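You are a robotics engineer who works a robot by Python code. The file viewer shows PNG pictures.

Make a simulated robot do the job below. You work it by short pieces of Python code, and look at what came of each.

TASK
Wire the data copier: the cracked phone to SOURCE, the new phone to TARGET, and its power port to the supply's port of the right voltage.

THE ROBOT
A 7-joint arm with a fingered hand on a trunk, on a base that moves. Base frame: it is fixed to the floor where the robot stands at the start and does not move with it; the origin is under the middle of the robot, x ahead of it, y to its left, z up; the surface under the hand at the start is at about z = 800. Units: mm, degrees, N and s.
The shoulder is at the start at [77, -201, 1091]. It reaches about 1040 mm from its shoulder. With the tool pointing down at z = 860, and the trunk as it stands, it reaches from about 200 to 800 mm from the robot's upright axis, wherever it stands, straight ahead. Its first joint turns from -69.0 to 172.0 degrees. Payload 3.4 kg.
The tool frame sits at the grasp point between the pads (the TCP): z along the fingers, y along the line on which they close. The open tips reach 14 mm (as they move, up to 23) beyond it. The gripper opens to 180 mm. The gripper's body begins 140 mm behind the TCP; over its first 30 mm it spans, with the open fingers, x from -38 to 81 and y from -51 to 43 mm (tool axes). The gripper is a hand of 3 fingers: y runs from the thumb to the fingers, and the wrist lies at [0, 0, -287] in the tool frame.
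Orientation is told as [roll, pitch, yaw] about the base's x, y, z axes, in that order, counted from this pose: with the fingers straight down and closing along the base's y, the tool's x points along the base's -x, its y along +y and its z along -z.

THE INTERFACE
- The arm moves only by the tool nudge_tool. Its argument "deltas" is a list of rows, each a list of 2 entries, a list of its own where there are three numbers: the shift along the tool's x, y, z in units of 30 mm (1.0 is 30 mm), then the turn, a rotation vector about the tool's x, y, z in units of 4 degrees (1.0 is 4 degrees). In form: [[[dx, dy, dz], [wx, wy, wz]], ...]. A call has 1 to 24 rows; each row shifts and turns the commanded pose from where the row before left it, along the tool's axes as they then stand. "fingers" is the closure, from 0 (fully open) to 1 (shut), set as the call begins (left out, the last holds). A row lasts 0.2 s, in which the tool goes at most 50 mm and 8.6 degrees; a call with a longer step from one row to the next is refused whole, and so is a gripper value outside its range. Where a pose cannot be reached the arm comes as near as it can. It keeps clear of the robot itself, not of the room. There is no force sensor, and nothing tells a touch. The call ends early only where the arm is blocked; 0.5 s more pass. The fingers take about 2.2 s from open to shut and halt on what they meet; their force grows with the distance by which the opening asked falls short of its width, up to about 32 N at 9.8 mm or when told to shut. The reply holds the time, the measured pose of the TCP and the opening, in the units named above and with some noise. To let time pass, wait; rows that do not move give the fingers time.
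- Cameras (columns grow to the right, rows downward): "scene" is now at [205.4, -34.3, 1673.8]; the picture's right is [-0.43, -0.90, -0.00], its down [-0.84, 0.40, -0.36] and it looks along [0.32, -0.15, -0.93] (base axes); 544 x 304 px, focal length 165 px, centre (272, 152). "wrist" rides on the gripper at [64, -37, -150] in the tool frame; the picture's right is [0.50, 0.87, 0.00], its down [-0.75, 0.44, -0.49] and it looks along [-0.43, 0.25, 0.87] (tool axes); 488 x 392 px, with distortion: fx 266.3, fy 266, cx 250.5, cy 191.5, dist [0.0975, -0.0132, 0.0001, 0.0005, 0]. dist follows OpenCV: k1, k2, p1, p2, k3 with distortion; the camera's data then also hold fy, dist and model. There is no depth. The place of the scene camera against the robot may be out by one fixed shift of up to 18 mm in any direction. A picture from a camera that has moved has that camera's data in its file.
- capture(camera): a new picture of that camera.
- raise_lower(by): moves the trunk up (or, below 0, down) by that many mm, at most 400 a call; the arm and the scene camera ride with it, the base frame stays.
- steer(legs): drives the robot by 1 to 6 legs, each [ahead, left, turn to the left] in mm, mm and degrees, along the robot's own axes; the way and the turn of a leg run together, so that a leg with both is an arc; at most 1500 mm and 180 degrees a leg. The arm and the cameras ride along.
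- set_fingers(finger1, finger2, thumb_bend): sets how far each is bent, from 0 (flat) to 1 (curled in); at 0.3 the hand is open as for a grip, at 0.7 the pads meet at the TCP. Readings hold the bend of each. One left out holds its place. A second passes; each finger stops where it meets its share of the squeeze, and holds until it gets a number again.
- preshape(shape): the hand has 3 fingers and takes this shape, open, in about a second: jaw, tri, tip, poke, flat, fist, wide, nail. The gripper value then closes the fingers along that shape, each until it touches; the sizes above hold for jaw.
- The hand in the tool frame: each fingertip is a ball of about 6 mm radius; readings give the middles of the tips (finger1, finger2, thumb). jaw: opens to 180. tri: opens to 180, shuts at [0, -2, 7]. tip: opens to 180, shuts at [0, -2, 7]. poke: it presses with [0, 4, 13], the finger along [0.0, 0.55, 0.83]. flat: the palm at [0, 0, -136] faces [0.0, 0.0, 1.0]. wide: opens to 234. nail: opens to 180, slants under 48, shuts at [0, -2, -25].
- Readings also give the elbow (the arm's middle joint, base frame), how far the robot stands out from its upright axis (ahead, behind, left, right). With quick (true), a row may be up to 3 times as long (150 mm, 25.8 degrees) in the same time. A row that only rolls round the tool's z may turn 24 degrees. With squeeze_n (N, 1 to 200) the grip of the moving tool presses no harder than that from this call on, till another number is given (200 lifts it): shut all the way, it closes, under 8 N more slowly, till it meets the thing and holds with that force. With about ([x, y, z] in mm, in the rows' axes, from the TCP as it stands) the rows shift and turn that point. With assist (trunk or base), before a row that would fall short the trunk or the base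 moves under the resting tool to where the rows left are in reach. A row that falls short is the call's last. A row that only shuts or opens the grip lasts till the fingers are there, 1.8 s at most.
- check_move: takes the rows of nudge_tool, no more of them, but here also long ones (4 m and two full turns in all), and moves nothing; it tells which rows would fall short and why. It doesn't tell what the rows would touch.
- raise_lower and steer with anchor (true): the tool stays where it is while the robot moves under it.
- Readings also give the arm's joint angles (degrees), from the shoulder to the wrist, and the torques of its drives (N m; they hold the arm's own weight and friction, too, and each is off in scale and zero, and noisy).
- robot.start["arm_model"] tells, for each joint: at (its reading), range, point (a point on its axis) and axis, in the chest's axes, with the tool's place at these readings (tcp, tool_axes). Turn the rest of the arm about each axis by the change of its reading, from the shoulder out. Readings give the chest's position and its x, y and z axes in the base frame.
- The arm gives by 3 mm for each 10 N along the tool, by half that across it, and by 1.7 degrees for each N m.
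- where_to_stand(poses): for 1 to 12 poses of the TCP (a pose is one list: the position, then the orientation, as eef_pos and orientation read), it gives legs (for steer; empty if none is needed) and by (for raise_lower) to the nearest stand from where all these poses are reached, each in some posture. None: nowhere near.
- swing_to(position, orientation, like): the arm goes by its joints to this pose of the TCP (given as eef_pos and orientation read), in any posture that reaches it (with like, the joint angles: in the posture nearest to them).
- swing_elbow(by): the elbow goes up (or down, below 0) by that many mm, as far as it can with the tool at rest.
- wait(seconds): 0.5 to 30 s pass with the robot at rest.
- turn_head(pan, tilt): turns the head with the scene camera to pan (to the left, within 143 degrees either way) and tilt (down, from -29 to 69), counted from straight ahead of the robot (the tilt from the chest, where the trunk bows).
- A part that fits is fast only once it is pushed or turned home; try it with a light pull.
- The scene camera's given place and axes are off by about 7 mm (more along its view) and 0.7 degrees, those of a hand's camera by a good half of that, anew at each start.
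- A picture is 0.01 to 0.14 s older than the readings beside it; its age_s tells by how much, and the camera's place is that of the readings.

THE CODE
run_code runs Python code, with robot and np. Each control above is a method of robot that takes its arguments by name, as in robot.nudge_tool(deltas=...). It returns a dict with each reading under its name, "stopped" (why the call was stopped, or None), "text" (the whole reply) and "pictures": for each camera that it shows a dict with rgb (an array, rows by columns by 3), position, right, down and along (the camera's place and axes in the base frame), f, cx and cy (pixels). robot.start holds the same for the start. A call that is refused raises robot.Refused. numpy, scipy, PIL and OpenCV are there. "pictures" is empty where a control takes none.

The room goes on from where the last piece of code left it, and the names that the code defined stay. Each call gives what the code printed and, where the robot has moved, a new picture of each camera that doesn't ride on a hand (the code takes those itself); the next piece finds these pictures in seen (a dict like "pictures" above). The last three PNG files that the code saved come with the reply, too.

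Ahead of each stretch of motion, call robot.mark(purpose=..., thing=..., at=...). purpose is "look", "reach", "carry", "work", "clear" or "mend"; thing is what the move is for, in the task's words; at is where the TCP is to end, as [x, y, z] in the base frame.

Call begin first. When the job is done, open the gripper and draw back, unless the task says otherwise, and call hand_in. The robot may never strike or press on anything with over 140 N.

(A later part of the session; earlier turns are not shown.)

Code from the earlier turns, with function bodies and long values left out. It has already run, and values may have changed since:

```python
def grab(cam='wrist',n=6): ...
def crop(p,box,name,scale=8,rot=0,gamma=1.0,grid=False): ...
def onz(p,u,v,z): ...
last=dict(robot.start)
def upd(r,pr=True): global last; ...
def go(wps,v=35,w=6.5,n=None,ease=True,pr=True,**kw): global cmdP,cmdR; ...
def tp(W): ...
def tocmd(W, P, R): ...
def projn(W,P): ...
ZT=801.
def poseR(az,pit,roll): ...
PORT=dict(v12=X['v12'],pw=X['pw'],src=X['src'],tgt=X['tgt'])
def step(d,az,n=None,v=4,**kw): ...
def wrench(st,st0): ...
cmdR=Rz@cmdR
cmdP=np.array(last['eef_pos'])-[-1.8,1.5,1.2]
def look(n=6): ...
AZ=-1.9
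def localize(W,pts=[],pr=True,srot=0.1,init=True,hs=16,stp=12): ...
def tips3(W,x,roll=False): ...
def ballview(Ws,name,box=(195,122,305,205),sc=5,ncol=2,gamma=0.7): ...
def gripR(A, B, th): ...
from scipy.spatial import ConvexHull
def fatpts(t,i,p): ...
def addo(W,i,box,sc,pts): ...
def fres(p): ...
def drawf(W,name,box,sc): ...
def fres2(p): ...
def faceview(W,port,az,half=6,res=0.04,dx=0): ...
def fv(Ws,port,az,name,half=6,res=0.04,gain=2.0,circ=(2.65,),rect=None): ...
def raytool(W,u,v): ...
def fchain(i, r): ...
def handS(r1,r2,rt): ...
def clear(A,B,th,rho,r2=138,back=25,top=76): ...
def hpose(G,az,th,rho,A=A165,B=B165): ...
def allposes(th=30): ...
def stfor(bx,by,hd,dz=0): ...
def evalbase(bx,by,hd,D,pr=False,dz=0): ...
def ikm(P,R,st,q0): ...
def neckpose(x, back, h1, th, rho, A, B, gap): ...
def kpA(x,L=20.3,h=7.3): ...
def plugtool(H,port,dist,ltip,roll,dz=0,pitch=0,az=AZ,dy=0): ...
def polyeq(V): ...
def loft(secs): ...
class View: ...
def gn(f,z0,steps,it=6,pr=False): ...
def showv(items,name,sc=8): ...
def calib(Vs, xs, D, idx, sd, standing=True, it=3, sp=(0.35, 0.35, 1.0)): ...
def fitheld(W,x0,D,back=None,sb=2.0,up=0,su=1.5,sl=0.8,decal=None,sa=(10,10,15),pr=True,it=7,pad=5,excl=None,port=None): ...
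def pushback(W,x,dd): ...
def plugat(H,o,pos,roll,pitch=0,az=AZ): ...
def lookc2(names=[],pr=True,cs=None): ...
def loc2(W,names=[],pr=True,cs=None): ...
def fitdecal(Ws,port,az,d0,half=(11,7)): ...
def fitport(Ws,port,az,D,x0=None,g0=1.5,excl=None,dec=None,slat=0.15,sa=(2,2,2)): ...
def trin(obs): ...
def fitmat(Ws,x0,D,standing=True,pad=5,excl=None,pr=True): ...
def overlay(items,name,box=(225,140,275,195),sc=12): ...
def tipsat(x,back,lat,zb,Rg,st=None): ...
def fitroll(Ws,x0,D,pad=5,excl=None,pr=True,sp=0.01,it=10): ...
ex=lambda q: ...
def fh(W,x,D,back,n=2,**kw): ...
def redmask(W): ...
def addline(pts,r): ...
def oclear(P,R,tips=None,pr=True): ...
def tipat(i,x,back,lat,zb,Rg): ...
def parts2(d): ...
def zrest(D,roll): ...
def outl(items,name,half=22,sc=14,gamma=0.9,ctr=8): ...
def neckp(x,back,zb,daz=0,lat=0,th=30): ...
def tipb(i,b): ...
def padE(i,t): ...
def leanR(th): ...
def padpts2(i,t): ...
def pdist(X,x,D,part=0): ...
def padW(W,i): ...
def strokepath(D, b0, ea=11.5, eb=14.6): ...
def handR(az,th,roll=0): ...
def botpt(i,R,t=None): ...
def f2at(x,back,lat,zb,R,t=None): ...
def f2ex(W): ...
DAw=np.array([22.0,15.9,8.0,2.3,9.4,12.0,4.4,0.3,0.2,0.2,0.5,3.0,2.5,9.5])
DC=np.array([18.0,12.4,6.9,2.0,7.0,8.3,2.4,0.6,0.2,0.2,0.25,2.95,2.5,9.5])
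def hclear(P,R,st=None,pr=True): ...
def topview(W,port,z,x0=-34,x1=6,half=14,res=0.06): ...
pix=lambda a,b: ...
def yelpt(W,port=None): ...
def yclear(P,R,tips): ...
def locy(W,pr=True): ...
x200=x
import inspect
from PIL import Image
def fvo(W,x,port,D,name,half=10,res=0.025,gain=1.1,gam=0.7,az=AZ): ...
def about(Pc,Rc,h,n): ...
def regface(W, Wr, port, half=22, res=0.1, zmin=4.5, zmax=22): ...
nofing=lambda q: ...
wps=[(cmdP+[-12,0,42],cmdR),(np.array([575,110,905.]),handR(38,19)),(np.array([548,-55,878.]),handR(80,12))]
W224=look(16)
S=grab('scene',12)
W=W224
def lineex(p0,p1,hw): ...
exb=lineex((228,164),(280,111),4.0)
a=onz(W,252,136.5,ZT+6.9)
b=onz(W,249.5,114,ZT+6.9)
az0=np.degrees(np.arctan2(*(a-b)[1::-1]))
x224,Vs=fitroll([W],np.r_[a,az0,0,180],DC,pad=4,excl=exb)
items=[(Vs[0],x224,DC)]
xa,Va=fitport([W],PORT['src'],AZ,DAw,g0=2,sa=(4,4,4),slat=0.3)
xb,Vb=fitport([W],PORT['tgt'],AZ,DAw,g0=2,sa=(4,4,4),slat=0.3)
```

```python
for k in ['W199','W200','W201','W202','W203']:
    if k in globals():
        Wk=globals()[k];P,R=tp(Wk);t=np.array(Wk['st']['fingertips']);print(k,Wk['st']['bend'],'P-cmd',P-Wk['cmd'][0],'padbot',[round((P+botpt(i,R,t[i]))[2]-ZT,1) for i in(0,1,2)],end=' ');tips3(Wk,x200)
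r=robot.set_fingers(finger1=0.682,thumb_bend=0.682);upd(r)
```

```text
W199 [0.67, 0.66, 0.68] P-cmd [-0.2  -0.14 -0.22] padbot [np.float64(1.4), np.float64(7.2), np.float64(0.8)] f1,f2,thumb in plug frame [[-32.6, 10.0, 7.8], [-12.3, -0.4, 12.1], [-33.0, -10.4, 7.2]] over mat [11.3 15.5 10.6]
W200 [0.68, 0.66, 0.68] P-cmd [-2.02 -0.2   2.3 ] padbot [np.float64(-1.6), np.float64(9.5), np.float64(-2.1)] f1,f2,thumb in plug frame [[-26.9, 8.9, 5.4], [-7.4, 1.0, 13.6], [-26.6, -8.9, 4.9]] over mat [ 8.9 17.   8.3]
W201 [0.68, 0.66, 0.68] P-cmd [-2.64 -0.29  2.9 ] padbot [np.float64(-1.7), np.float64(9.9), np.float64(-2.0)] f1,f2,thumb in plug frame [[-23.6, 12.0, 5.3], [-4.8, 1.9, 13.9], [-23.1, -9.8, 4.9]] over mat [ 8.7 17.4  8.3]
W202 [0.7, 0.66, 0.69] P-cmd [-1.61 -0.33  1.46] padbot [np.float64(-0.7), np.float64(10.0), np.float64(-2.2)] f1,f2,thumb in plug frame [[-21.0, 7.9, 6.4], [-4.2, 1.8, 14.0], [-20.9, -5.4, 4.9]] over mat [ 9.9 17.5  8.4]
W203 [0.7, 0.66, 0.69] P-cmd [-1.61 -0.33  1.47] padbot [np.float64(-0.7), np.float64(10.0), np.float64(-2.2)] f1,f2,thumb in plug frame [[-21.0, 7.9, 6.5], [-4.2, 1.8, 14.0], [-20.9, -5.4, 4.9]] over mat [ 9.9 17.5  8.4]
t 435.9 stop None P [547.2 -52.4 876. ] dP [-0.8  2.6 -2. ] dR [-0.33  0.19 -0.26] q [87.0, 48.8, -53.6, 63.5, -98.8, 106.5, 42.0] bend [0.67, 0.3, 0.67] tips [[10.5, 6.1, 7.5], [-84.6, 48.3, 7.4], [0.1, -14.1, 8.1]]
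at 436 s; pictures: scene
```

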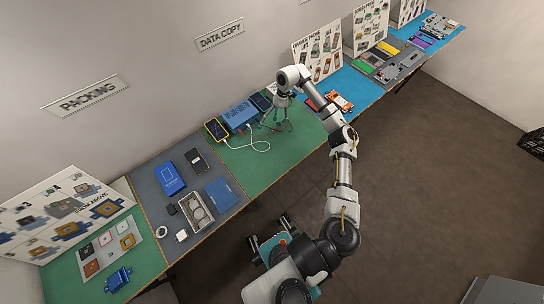

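```python
Rg=handR(x224[3],26);Pg=tipsat(x224,27,0,8.5,Rg)
Pc,Rc=tocmd(W224,Pg+[0,0,22],Rg);print(Pg,Pc);hclear(Pg,Rg)
robot.mark(purpose='reach',thing="red cable's USB-C plug",at=[float(v) for v in Pg])
go([(Pc,Rc)],v=14,w=5)
W225=look(16);W=W225;localize(W)
Image.fromarray(np.clip(W['rgb'],0,255).astype(np.uint8)).resize((1464,1176),Image.LANCZOS).save('w.png')
crop(W,(205,105,315,205),'c.png',scale=10,grid=10)
tips3(W,x224)
```

```text
[542.97 -63.56 819.4 ] [544.34 -65.19 841.11]
{'mat': (1.3, 27), 'cop': (93.0, 28), 'yel': (193.3, 14), 'teal': (59.2, 33), 'sup': (70.7, 33)}
t 437.5 stop None P [544.5 -63.2 840.1] dP [ 0.16  1.99 -1.01] dR [-0.26  0.41 -0.14] q [80.8, 49.1, -49.7, 52.5, -89.8, 104.0, 25.4] bend [0.68, 0.3, 0.68] tips [[10.8, 6.0, 8.0], [-84.6, 48.3, 7.4], [0.0, -10.8, 7.3]]
loc n 249 [-0.52  1.29  1.43  0.29 -0.14  0.1 ] mat res 0.11 pt res [] vs cmd [0.01 1.64 0.59]
f1,f2,thumb in plug frame [[-26.6, 10.0, 27.2], [66.6, -1.1, 72.7], [-26.1, -10.0, 28.4]] over mat [30.7 76.2 31.8]
at 437 s; pictures: scene, w.png, c.png
```

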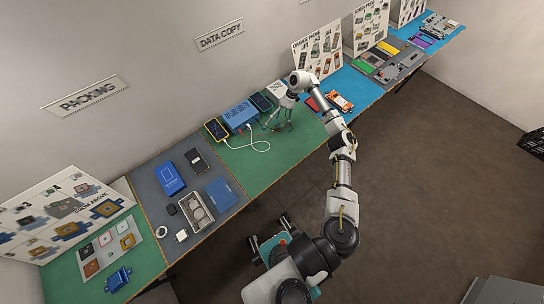

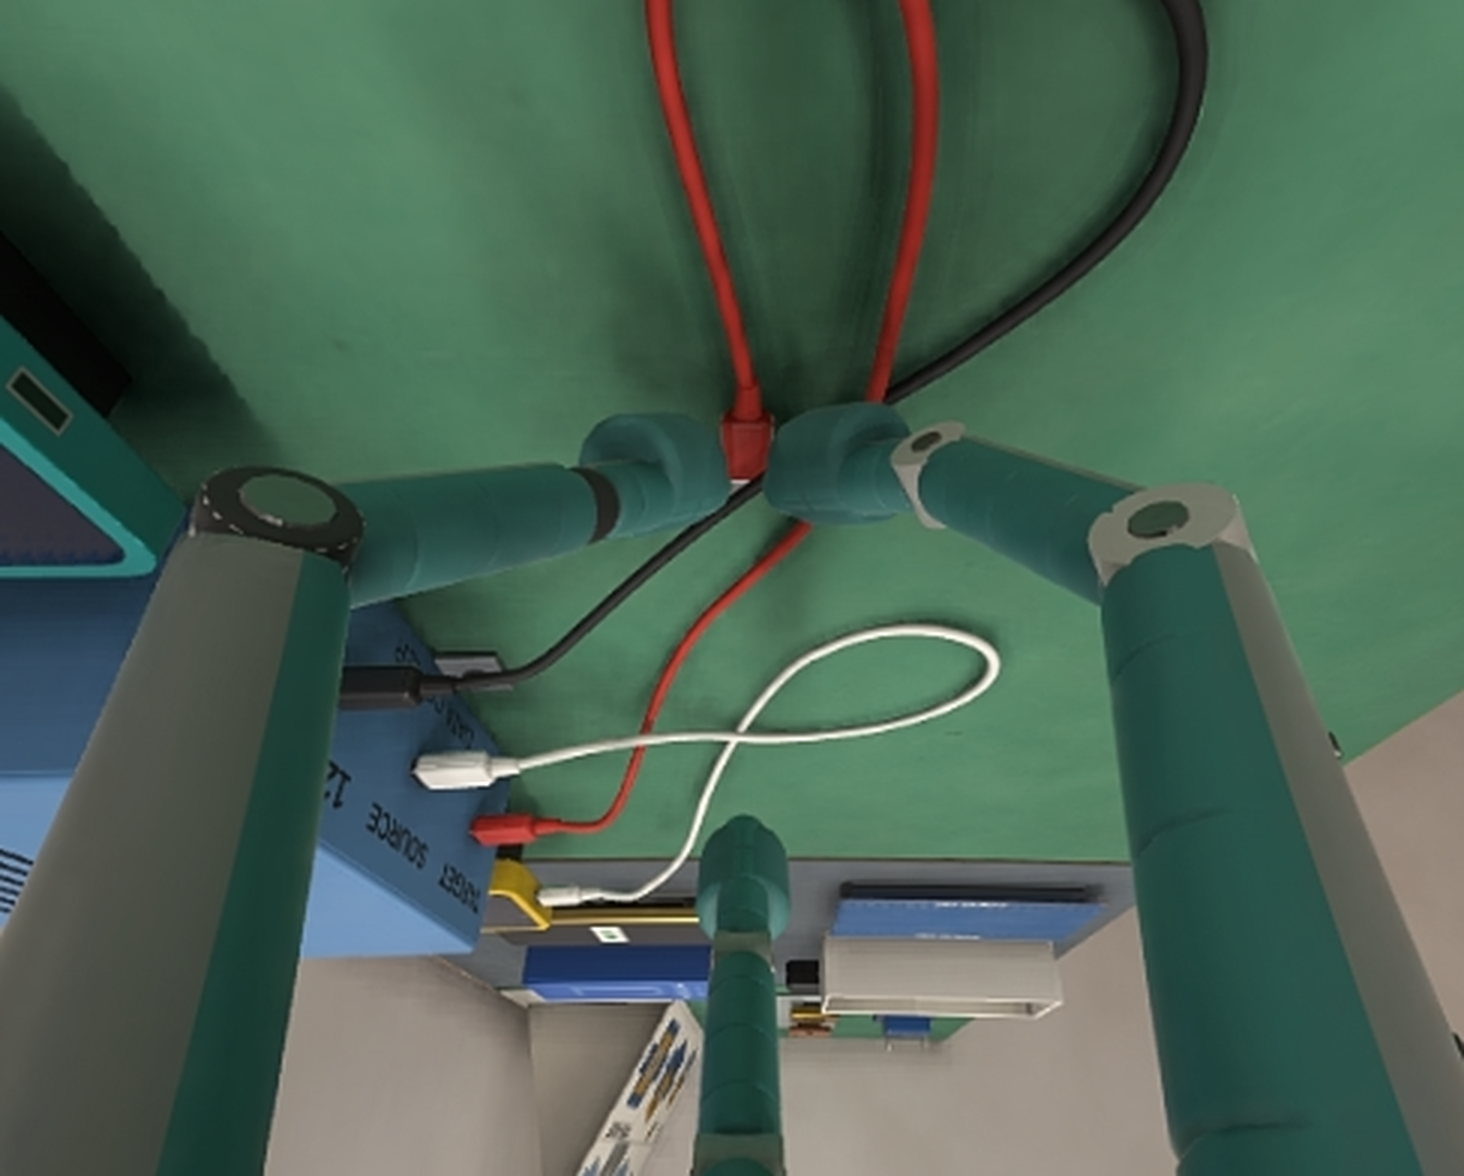

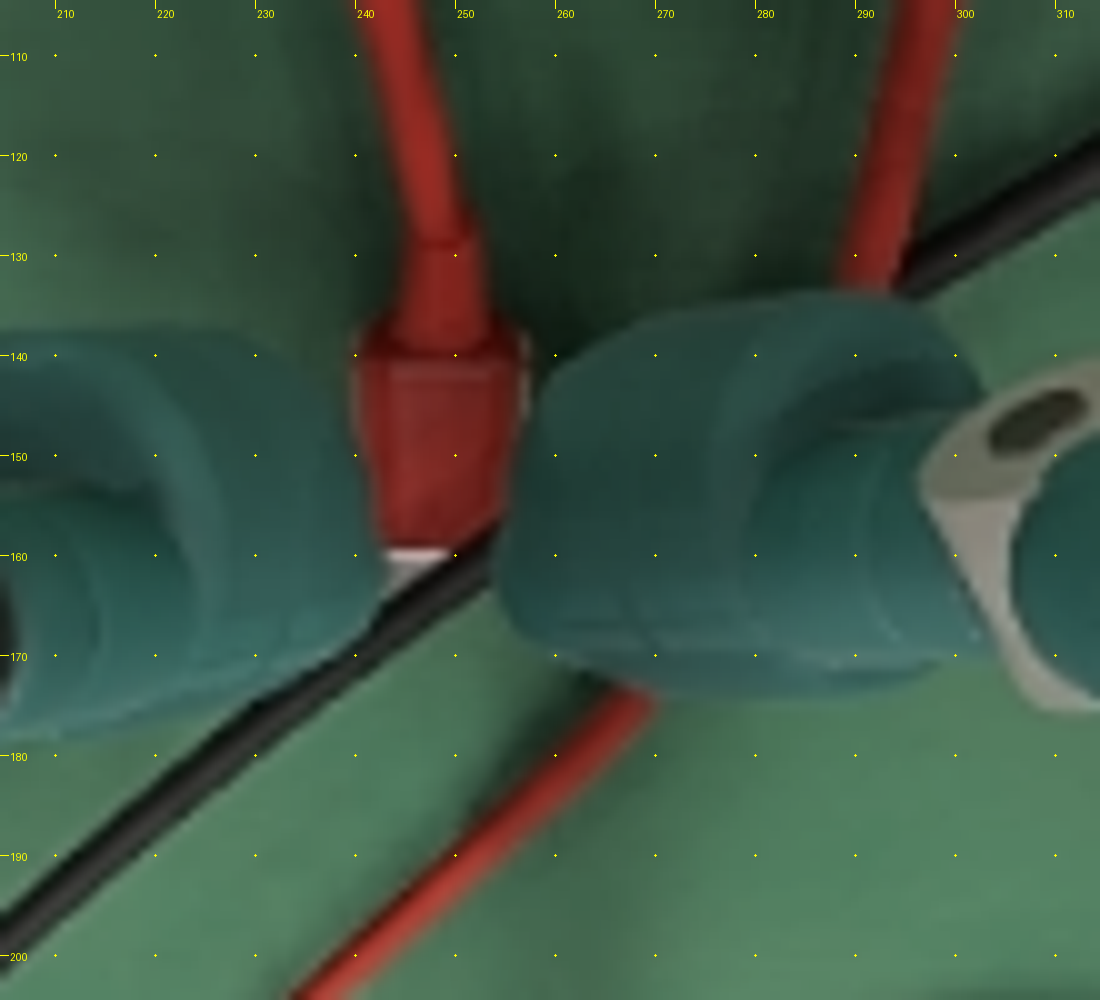

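```python
def curve_px(W,mask,scan):
    return None
def tri_curve(Wa,pa,Wb,pb):
    # pa: points on the cable in Wa; pb: polyline in Wb
    pb=np.array(pb,float);s=np.linspace(0,len(pb)-1,400);B=np.c_[np.interp(s,np.arange(len(pb)),pb[:,0]),np.interp(s,np.arange(len(pb)),pb[:,1])];o=[]
    for u,v in pa:
        zs=np.arange(ZT,ZT+45,0.25);X=np.array([onz(Wa,u,v,z) for z in zs]);q=projn(Wb,X);d=np.linalg.norm(q[:,None]-B[None],axis=2).min(1);i=d.argmin();o.append(X[i]);print((u,v),X[i].round(1),'h',round(zs[i]-ZT,1),'err',d[i].round(2),'plugframe',((X[i]-x224[:3])@poseR(x224[3],0,0)).round(1))
    return np.array(o)
blk=tri_curve(W224,[(228.5,164),(240,151.3),(250,140.3),(262,128.5),(272,118.5),(292,99.5),(303,88.5)],W225,[(205,199.3),(220,186),(240,168.7),(252,160),(275,144.6),(296,132),(314,121.3),(340,105)])
for v in (88,107,130): print('red strand on z=805/808/811',[((onz(W224,{88:285.3,107:284.2,130:279.5}[v],v,z)-x224[:3])@poseR(x224[3],0,0)).round(1) for z in(805,808,811)])
red=tri_curve(W224,[(285.3,88),(284.2,107),(273,151),(266.5,164)],W225,[(303,70),(297,105),(294,118),(290.5,132),(280,156),(267,175),(252,190),(236,204)])
exb2=lineex((220,186),(252,160),3.5)
def padex(W,m=1.5):
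    E=[ConvexHull(projn(W,padW(W,i))).equations for i in(0,2)]
    return lambda q:np.any([(q@e[:,:2].T+e[:,2]).max(1)<m for e in E],0)
pe=padex(W225)
DR=DC.copy();DR[0]=19.5;DR[8]=DR[9]=0.8;DR[4]=7
def fitdims(items,x0,D,idx,st):
    Vs=[View(W,x0,d=D,pad=4,excl=e) for W,e in items]
    def XD(z):
        d=D.copy();d[idx]+=z[3:];x=x0.copy();x[[0,1,3]]+=z[:3];x[2]=ZT+d[2]/2;return x,d
    def f(z):
        x,d=XD(z);EQ=parts2(d);return np.r_[np.concatenate([V.res(x,EQ) for V in Vs]),np.repeat(z[3:]/1.0,16)/4*2.5]
    z,r,sg=gn(f,np.zeros(3+len(idx)),np.r_[.25,.25,.8,st],it=8);x,d=XD(z);print(x,d,(sg*2.5).round(2),r.std()*6);return x,d,Vs
x225,DR,Vs=fitdims([(W224,exb),(W225,lambda q:exb2(q)|pe(q))],x224,DR,[0,1,2,4,8,9,11],np.full(7,0.25))
showv([(V,x225,DR) for V in Vs],'v.png',sc=12)
```

```text
(228.5, 164) [568.7 -22.8 819.5] h 18.5 err 0.13 plugframe [ 17.8 -22.4  15. ]
(240, 151.3) [557.3 -30.1 814. ] h 13.0 err 0.16 plugframe [  9.7 -11.5   9.5]
(250, 140.3) [547.5 -37.1 810.5] h 9.5 err 0.02 plugframe [ 2.2 -2.1  6. ]
(262, 128.5) [536.2 -44.5 807.8] h 6.8 err 0.11 plugframe [-5.9  8.7  3.3]
(272, 118.5) [527.1 -50.7 805.8] h 4.8 err 0.06 plugframe [-12.7  17.4   1.3]
(292, 99.5) [510.2 -62.6 804.2] h 3.2 err 0.06 plugframe [-25.6  33.6  -0.2]
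(303, 88.5) [501.7 -69.4 804.5] h 3.5 err 0.07 plugframe [-32.9  41.6   0. ]
red strand on z=805/808/811 [array([-35.1,  28.5,   0.5]), array([-36.2,  28.2,   3.5]), array([-37.4,  27.9,   6.5])]
red strand on z=805/808/811 [array([-20.7,  27.4,   0.5]), array([-22. ,  27.2,   3.5]), array([-23.4,  26.9,   6.5])]
red strand on z=805/808/811 [array([-1.4, 23.1,  0.5]), array([-3. , 22.9,  3.5]), array([-4.7, 22.7,  6.5])]
(285.3, 88) [514.8 -73.3 807.2] h 6.2 err 0.05 plugframe [-36.   28.3   2.8]
(284.2, 107) [516.6 -57.8 804.2] h 3.2 err 0.05 plugframe [-20.3  27.5  -0.2]
(273, 151) [529.8 -18.4 803. ] h 2.0 err 0.01 plugframe [19.8 16.8 -1.5]
(266.5, 164) [537.4  -5.5 803.2] h 2.2 err 0.1 plugframe [33.1 10.  -1.2]
[545.49 -38.2  804.29  86.56   0.   180.12] [19.72 11.96  6.58  2.    6.88  8.3   2.4   0.6   0.65  0.12  0.25  2.8   2.5   9.5 ] [0.12 0.25 0.34 0.26 0.19 0.21 0.38 0.29 0.18 0.14] 4.220299086321698
at 437 s; pictures: v.png
```

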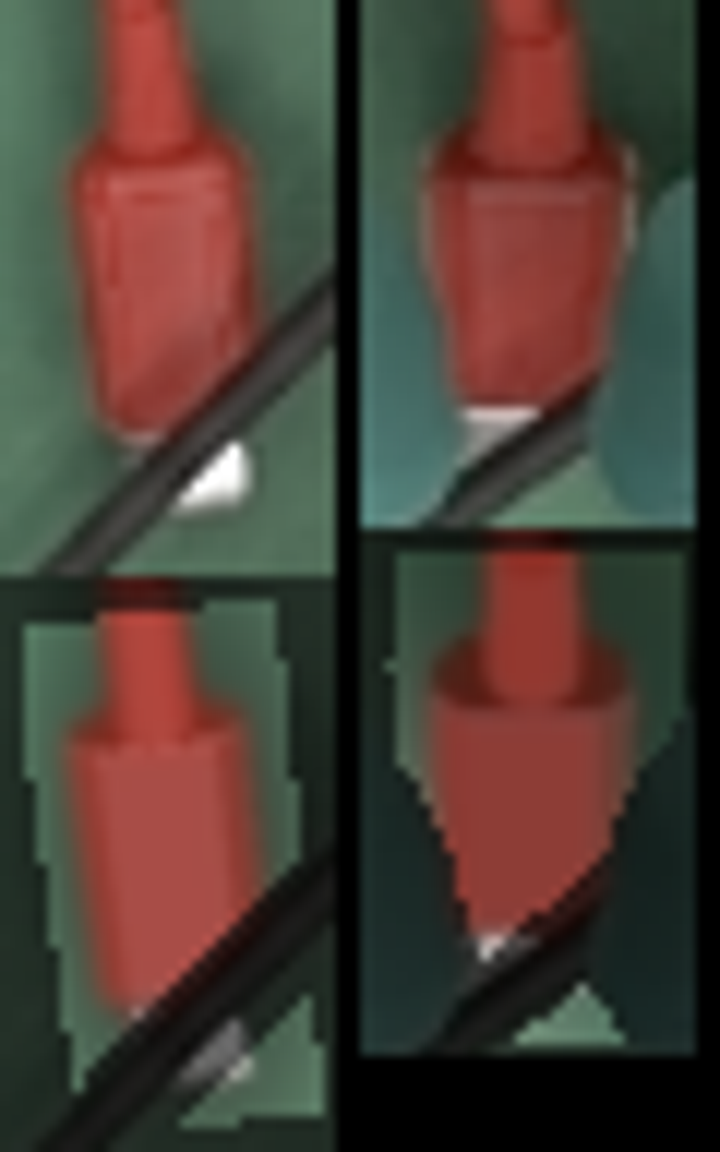

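```python
x225[5]=180
Rg=handR(x225[3],26);Pg=tipsat(x225,27.2,0,8.5,Rg)
Pc,Rc=tocmd(W225,Pg,Rg);st1=last
go([(Pc+[0,0,-1.5],Rc)],v=6,squeeze_n=7)
W226=look(16);W=W226;localize(W);print('F',wrench(last,st1))
tips3(W,x225);P,R=tp(W);print('padbot',[round((P+botpt(i,R))[2]-ZT,1) for i in(0,2)])
ballview(['W225','W226'],'b.png',sc=6,box=(195,112,305,215))
```

```text
t 439.1 stop None P [542.6 -63.4 816.3] dP [-1.98  1.7  -0.56] dR [-0.3   0.6  -0.29] q [78.8, 48.9, -50.0, 51.9, -89.6, 102.4, 24.2] bend [0.68, 0.3, 0.68] tips [[10.8, 6.0, 8.0], [-84.6, 48.3, 7.4], [0.0, -10.8, 7.3]]
loc n 146 [-0.53  0.52  0.67  0.06 -0.09 -0.02] mat res 0.1 pt res [] vs cmd [-1.36  1.71  1.22]
F [-0.44  0.36 -1.8 ]
f1,f2,thumb in plug frame [[-27.4, 11.4, 3.8], [65.4, -0.1, 50.2], [-26.9, -8.6, 4.8]] over mat [ 7.1 53.5  8.1]
padbot [np.float64(-3.3), np.float64(-2.4)]
at 439 s; pictures: scene, b.png
```

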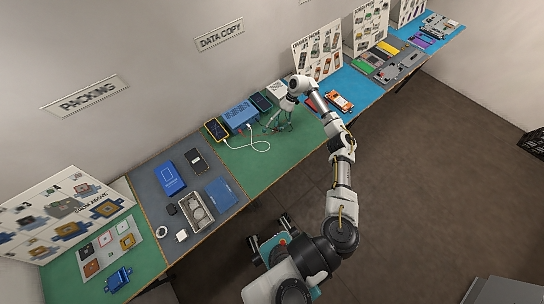

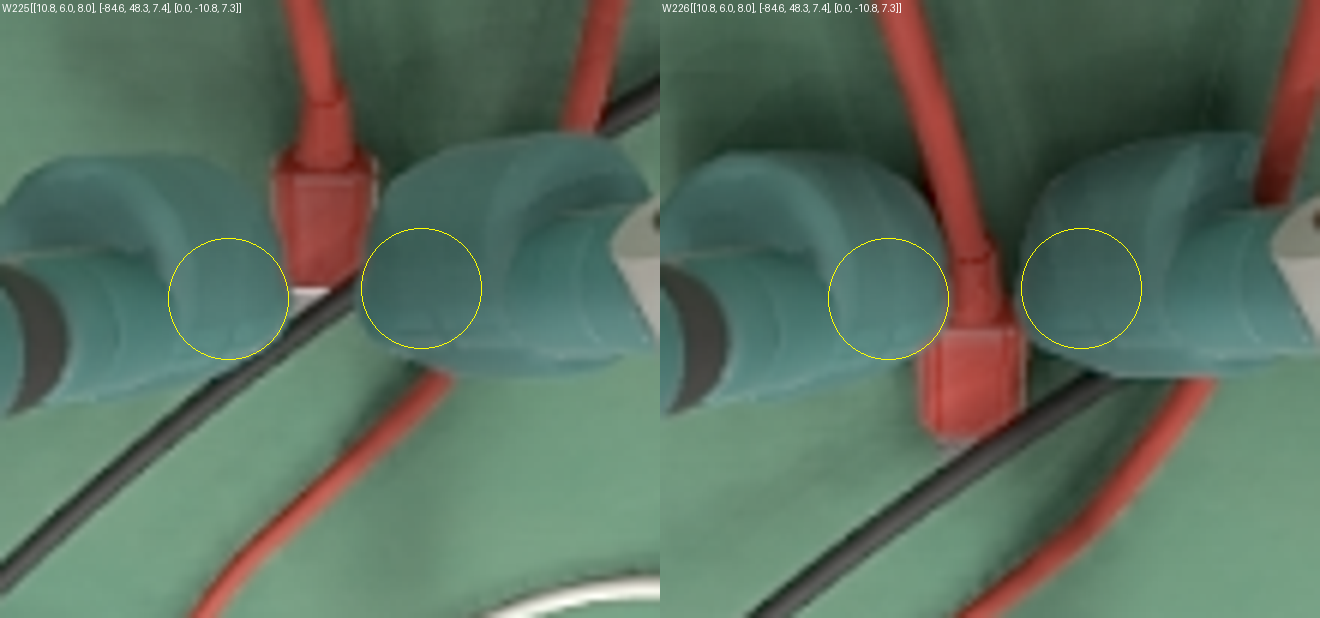

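```python
step([0,-1.3,-0.3],x225[3],n=1,squeeze_n=7)
r=robot.set_fingers(finger1=0.76,thumb_bend=0.76);upd(r)
W227=look(16);W=W227;localize(W);print('F',wrench(last,st1))
tips3(W,x225)
exb3=lambda W:(lambda q:np.linalg.norm(q[:,None]-projn(W,np.vstack([np.linspace(blk[i],blk[i+1],30) for i in range(5)]))[None],axis=2).min(1)<4.5)
pe=padex(W);eb=exb3(W)
x227,V=fh(W,x225,DR,25.2,n=2,su=3,sb=2,up=4,excl=lambda q:pe(q)|eb(q));tips3(W,x227)
showv([(V,x227,DR)],'v.png',sc=10)
ballview(['W226','W227'],'b.png',sc=6,box=(195,112,305,215))
```

```text
t 439.9 stop None P [544.9 -63.3 817.1] dP [-0.98  1.88  0.54] dR [-0.43  0.58 -0.32] q [79.0, 48.7, -50.1, 51.4, -89.8, 102.4, 24.0] bend [0.68, 0.3, 0.68] tips [[9.3, 5.0, 7.4], [-84.6, 48.3, 7.4], [0.1, -10.0, 6.9]]
t 441.0 stop None P [543.7 -63.5 815.3] dP [-2.18  1.68 -1.26] dR [-0.35  0.52 -0.32] q [78.9, 48.7, -50.0, 51.5, -89.7, 102.3, 24.0] bend [0.7, 0.3, 0.69] tips [[3.8, 4.1, 5.4], [-84.6, 48.3, 7.4], [-0.5, -3.9, 4.5]]
loc n 143 [-1.38  0.81 -0.35  0.03 -0.15  0.02] mat res 0.13 pt res [] vs cmd [-1.46  1.72  0.29]
F [-0.4   0.01 -0.51]
f1,f2,thumb in plug frame [[-24.0, 5.0, 7.2], [65.4, -1.3, 48.9], [-24.7, -4.1, 7.8]] over mat [10.5 52.2 11.1]
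pose [548.14 -38.65 803.86  78.35  -8.38 133.61] sig [0.6 0.5 2.1 3.3 4.8 5.5] pinch [-25.1  -0.7   4.3] rms 2.3
f1,f2,thumb in plug frame [[-25.4, 4.2, 4.0], [57.0, 10.7, 58.2], [-24.9, -4.9, 4.7]] over mat [10.5 52.2 11.1]
at 441 s; pictures: scene, v.png, b.png
```

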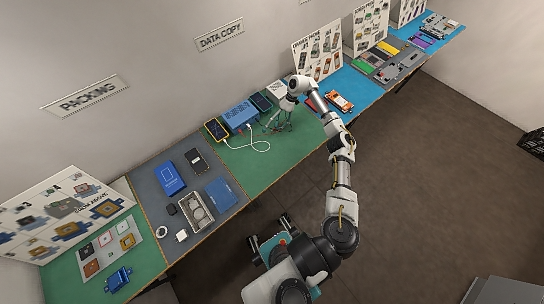

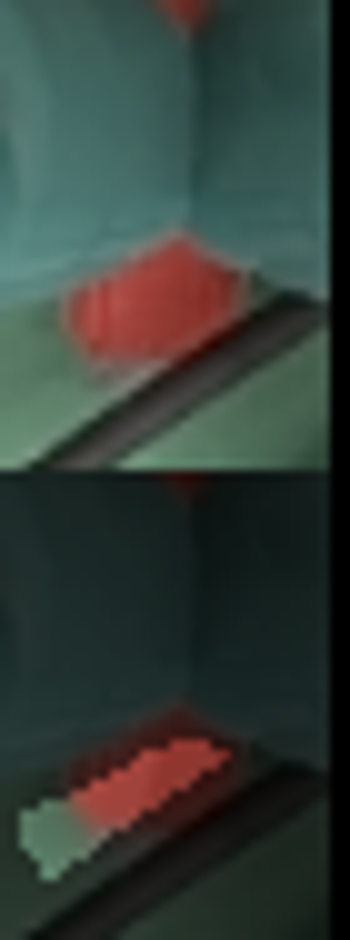

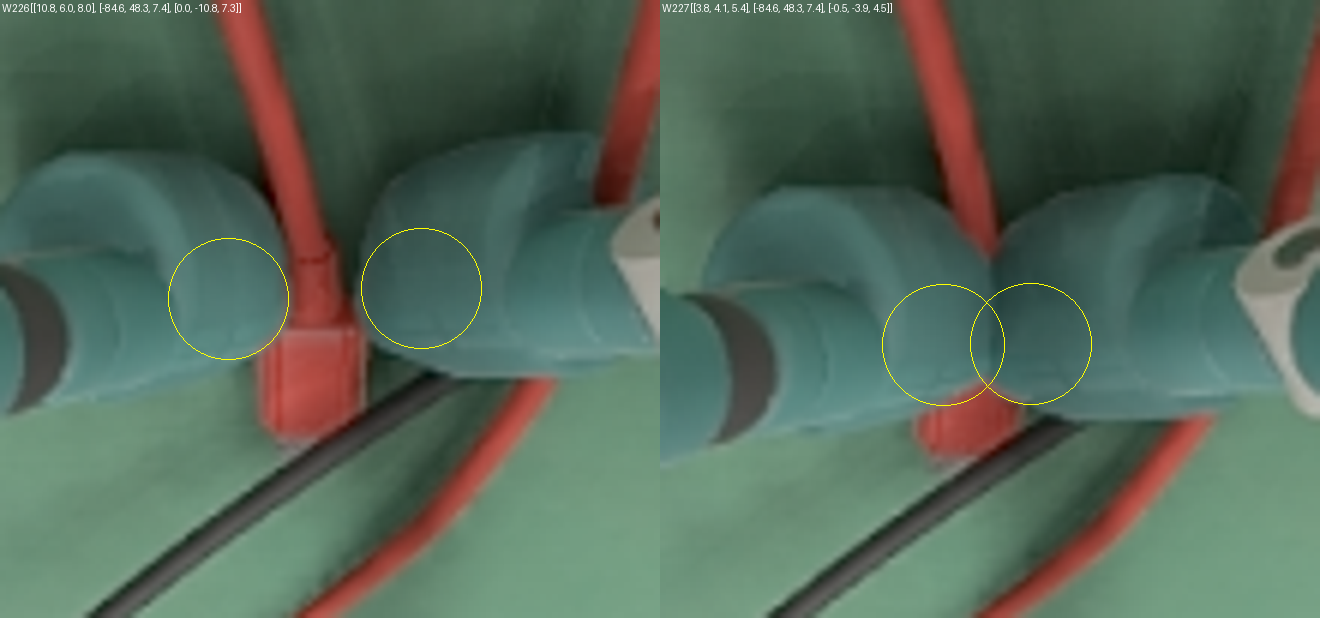

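```python
robot.mark(purpose='mend',thing="red USB-C plug: pinch again lower",at=[float(v) for v in cmdP+[0,0,-2.5]])
r=robot.set_fingers(finger1=0.68,thumb_bend=0.68);upd(r)
W228=look(16);W=W228;localize(W);print('F',wrench(last,st1))
pe=padex(W);eb=exb3(W)
x228,Vs=fitroll([W],x225+[0,1.5,0,0,0,0],DR,pad=4,excl=lambda q:pe(q)|eb(q));tips3(W,x228)
showv([(Vs[0],x228,DR)],'v.png',sc=10)
ballview(['W226','W228'],'b.png',sc=6,box=(195,112,305,215))
```

```text
t 442.4 stop None P [543.7 -63.7 815.7] dP [-2.18  1.48 -0.86] dR [-0.35  0.52 -0.32] q [78.9, 48.7, -50.0, 51.5, -89.7, 102.3, 24.0] bend [0.68, 0.3, 0.68] tips [[9.5, 6.2, 7.7], [-84.6, 48.3, 7.4], [-0.3, -10.2, 6.0]]
loc n 140 [-1.41  0.76 -0.77 -0.02 -0.18  0.01] mat res 0.1 pt res [] vs cmd [-1.45  1.64  0.47]
F [-0.42 -0.25 -0.68]
[547.82 -35.81 804.4   83.27   0.   181.6 ] [0.18 0.17 0.48 1.85] 4.9
f1,f2,thumb in plug frame [[-29.7, 10.2, 3.5], [62.6, 4.5, 49.0], [-29.1, -8.9, 5.1]] over mat [ 6.9 52.4  8.5]
at 442 s; pictures: scene, v.png, b.png
```

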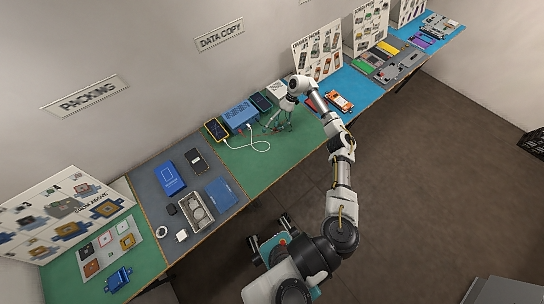

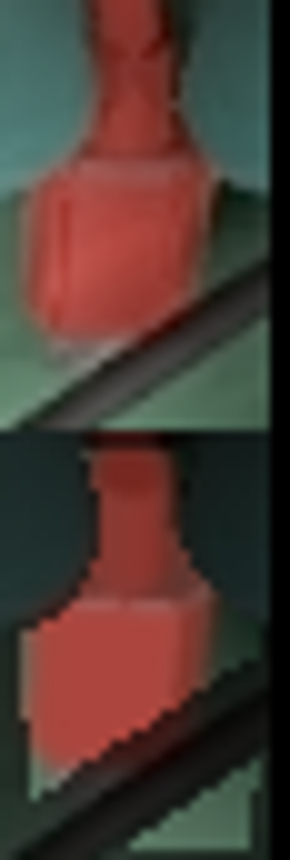

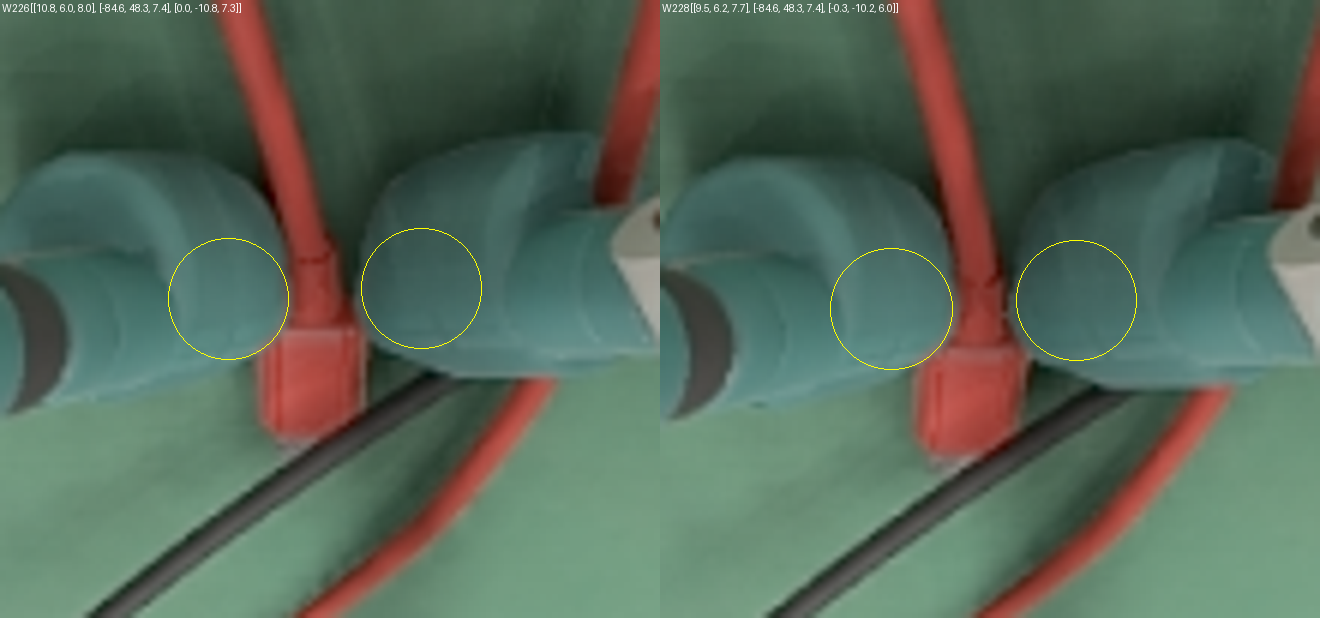

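```python
step([2.0,-0.5,-3.0],x228[3],n=2,squeeze_n=7)
W229=look(16);W=W229;localize(W);print('F',wrench(last,st1))
tips3(W,x228)
ballview(['W228','W229'],'b.png',sc=6,box=(195,112,305,215))
```

```text
t 443.5 stop None P [543.6 -63.4 815.8] dP [-3.01 -0.15  2.24] dR [-0.33  0.39 -0.36] q [78.9, 48.6, -50.1, 51.5, -89.8, 102.2, 24.1] bend [0.68, 0.3, 0.68] tips [[9.5, 4.9, 7.1], [-84.6, 48.3, 7.4], [-0.3, -10.2, 6.0]]
loc n 149 [-1.18  1.42 -0.09  0.07 -0.17 -0.01] mat res 0.1 pt res [] vs cmd [-2.25  0.02  3.68]
F [ 1.65  2.87 -7.78]
f1,f2,thumb in plug frame [[-30.2, 9.1, 3.9], [63.0, 4.5, 49.1], [-28.9, -8.8, 5.3]] over mat [ 7.3 52.5  8.7]
at 443 s; pictures: scene, b.png
```

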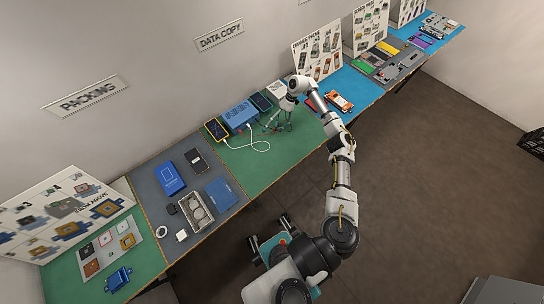

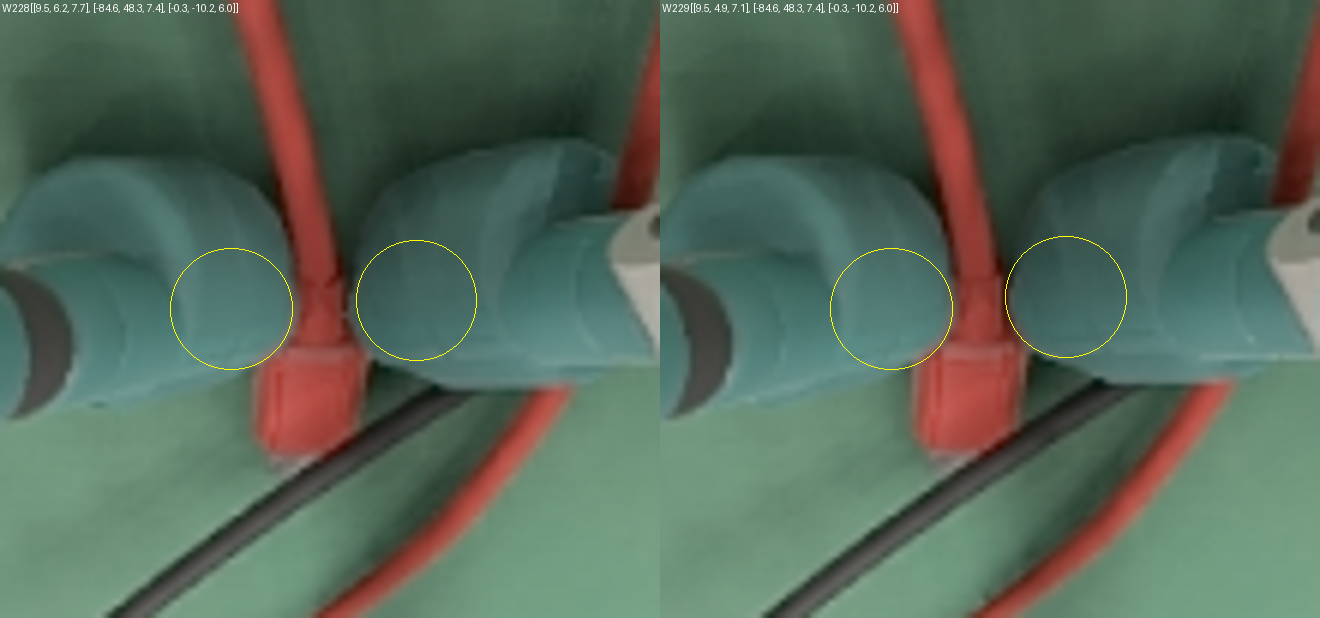

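```python
r=robot.set_fingers(finger1=0.76,thumb_bend=0.76);upd(r)
W230=look(16);W=W230;localize(W);print('F',wrench(last,st1))
tips3(W,x228)
ballview(['W229','W230','W227','W203'],'b.png',sc=6,box=(195,112,305,205))
```

```text
t 444.4 stop None P [546.6 -62.4 813.1] dP [-0.01  0.85 -0.46] dR [-0.33  0.39  0.04] q [78.9, 48.5, -50.1, 51.3, -89.9, 102.1, 23.6] bend [0.7, 0.3, 0.69] tips [[6.1, 5.1, 6.7], [-84.6, 48.3, 7.4], [0.5, -6.5, 5.3]]
loc n 140 [-1.12  0.32 -1.12  0.02 -0.08 -0.01] mat res 0.09 pt res [] vs cmd [-0.75  0.75  1.42]
F [-1.2   2.13 -3.76]
f1,f2,thumb in plug frame [[-26.7, 6.3, 3.4], [63.9, 3.9, 46.8], [-27.4, -6.6, 4.2]] over mat [ 6.8 50.2  7.6]
at 445 s; pictures: scene, b.png
```

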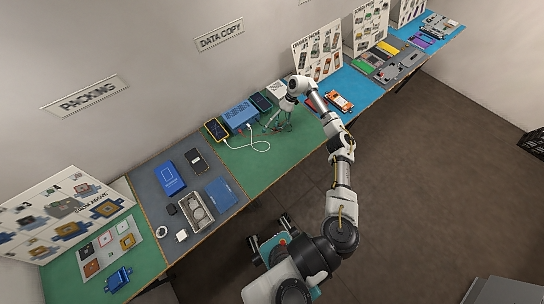

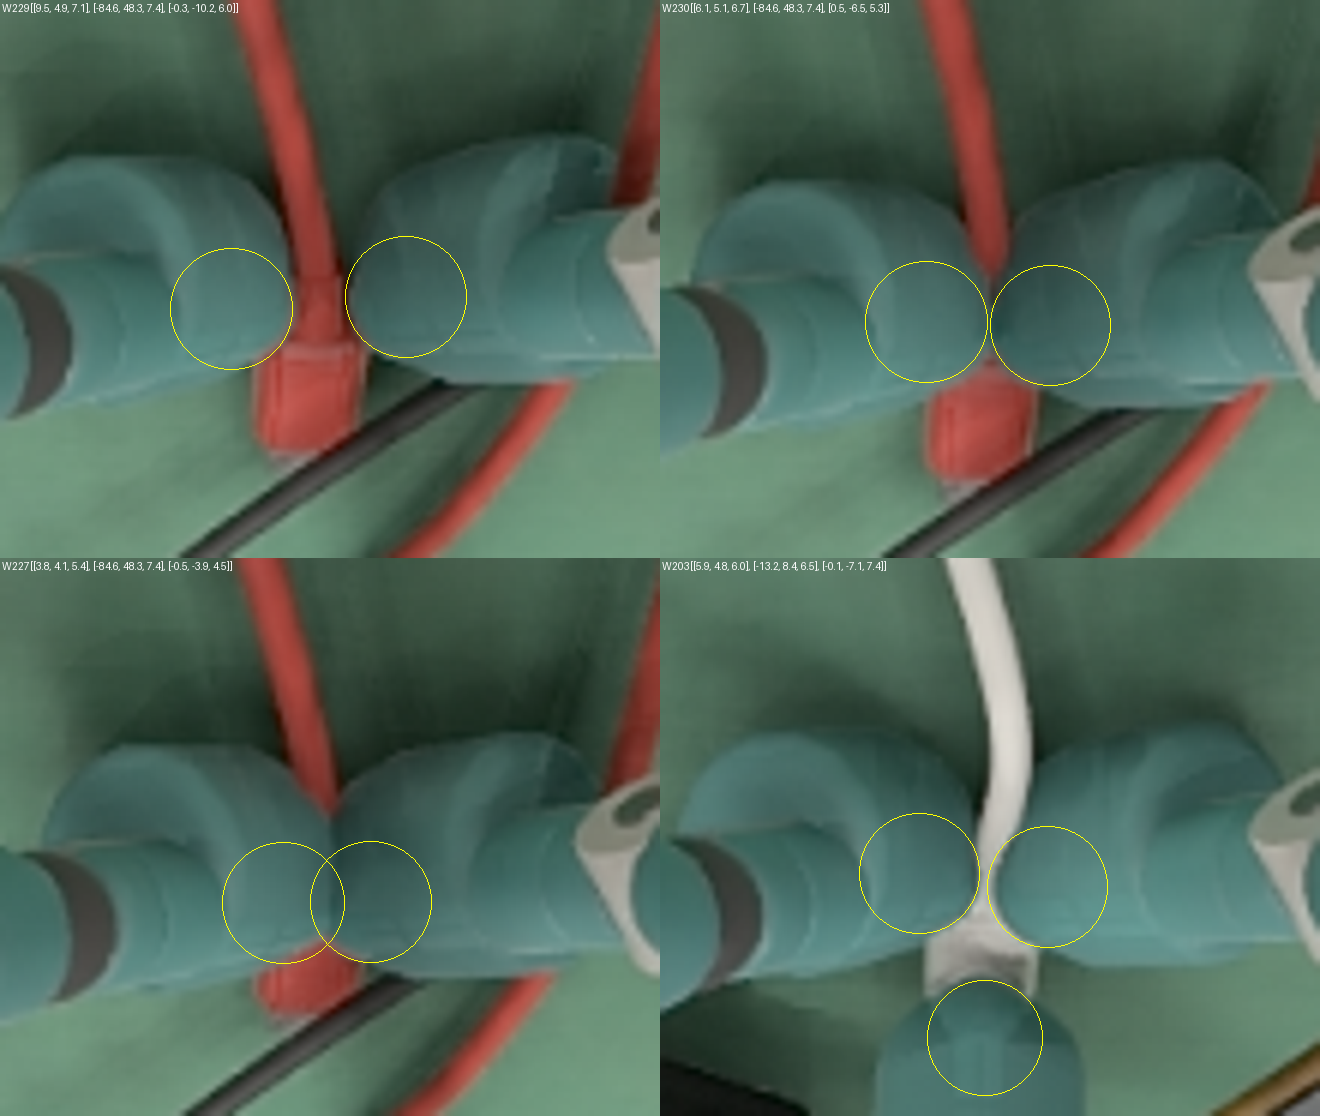

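```python
Rq=poseR(84,0,0)
Pc=cmdP+Rq@[-20,-3,4.5]
robot.mark(purpose='carry',thing='red cable, USB-C plug to the new phone',at=[float(v) for v in Pc])
go([(cmdP+Rq@[-1.5,0,3.5],cmdR),(Pc,cmdR)],v=5)
W231=look(16);W=W231;localize(W);print('F',wrench(last,st1))
pe=padex(W)
x0=x228.copy();x0[:3]+=Rq@[-18,-3,2]
x231,V=fh(W,x0,DR,26,n=3,su=3,sb=2,up=4,excl=lambda q:pe(q));tips3(W,x231)
showv([(V,x231,DR)],'v.png',sc=10)
ballview(['W230','W231'],'b.png',sc=6,box=(195,112,305,215))
```

```text
t 446.4 stop None P [546.8 -81.  818.5] dP [-0.71  2.46  0.44] dR [-0.22  0.54  0.21] q [80.6, 48.1, -50.6, 46.9, -90.6, 103.2, 20.2] bend [0.7, 0.3, 0.74] tips [[5.0, 4.2, 6.1], [-84.6, 48.3, 7.4], [0.0, -0.6, 3.9]]
loc n 134 [ 0.08  0.74 -1.26 -0.02 -0.04 -0.03] mat res 0.12 pt res [] vs cmd [-0.93  1.77  0.03]
F [-0.55 -0.   -1.21]
pose [548.52 -53.4  812.07  90.38   6.14 154.17] sig [0.2 0.2 1.7 0.9 2.4 2.1] pinch [-26.8   3.    5.4] rms 6.0
f1,f2,thumb in plug frame [[-27.1, 8.2, 2.5], [66.3, -4.0, 35.6], [-26.4, 1.5, 5.2]] over mat [10.6 53.6 13.5]
at 446 s; pictures: scene, v.png, b.png
```

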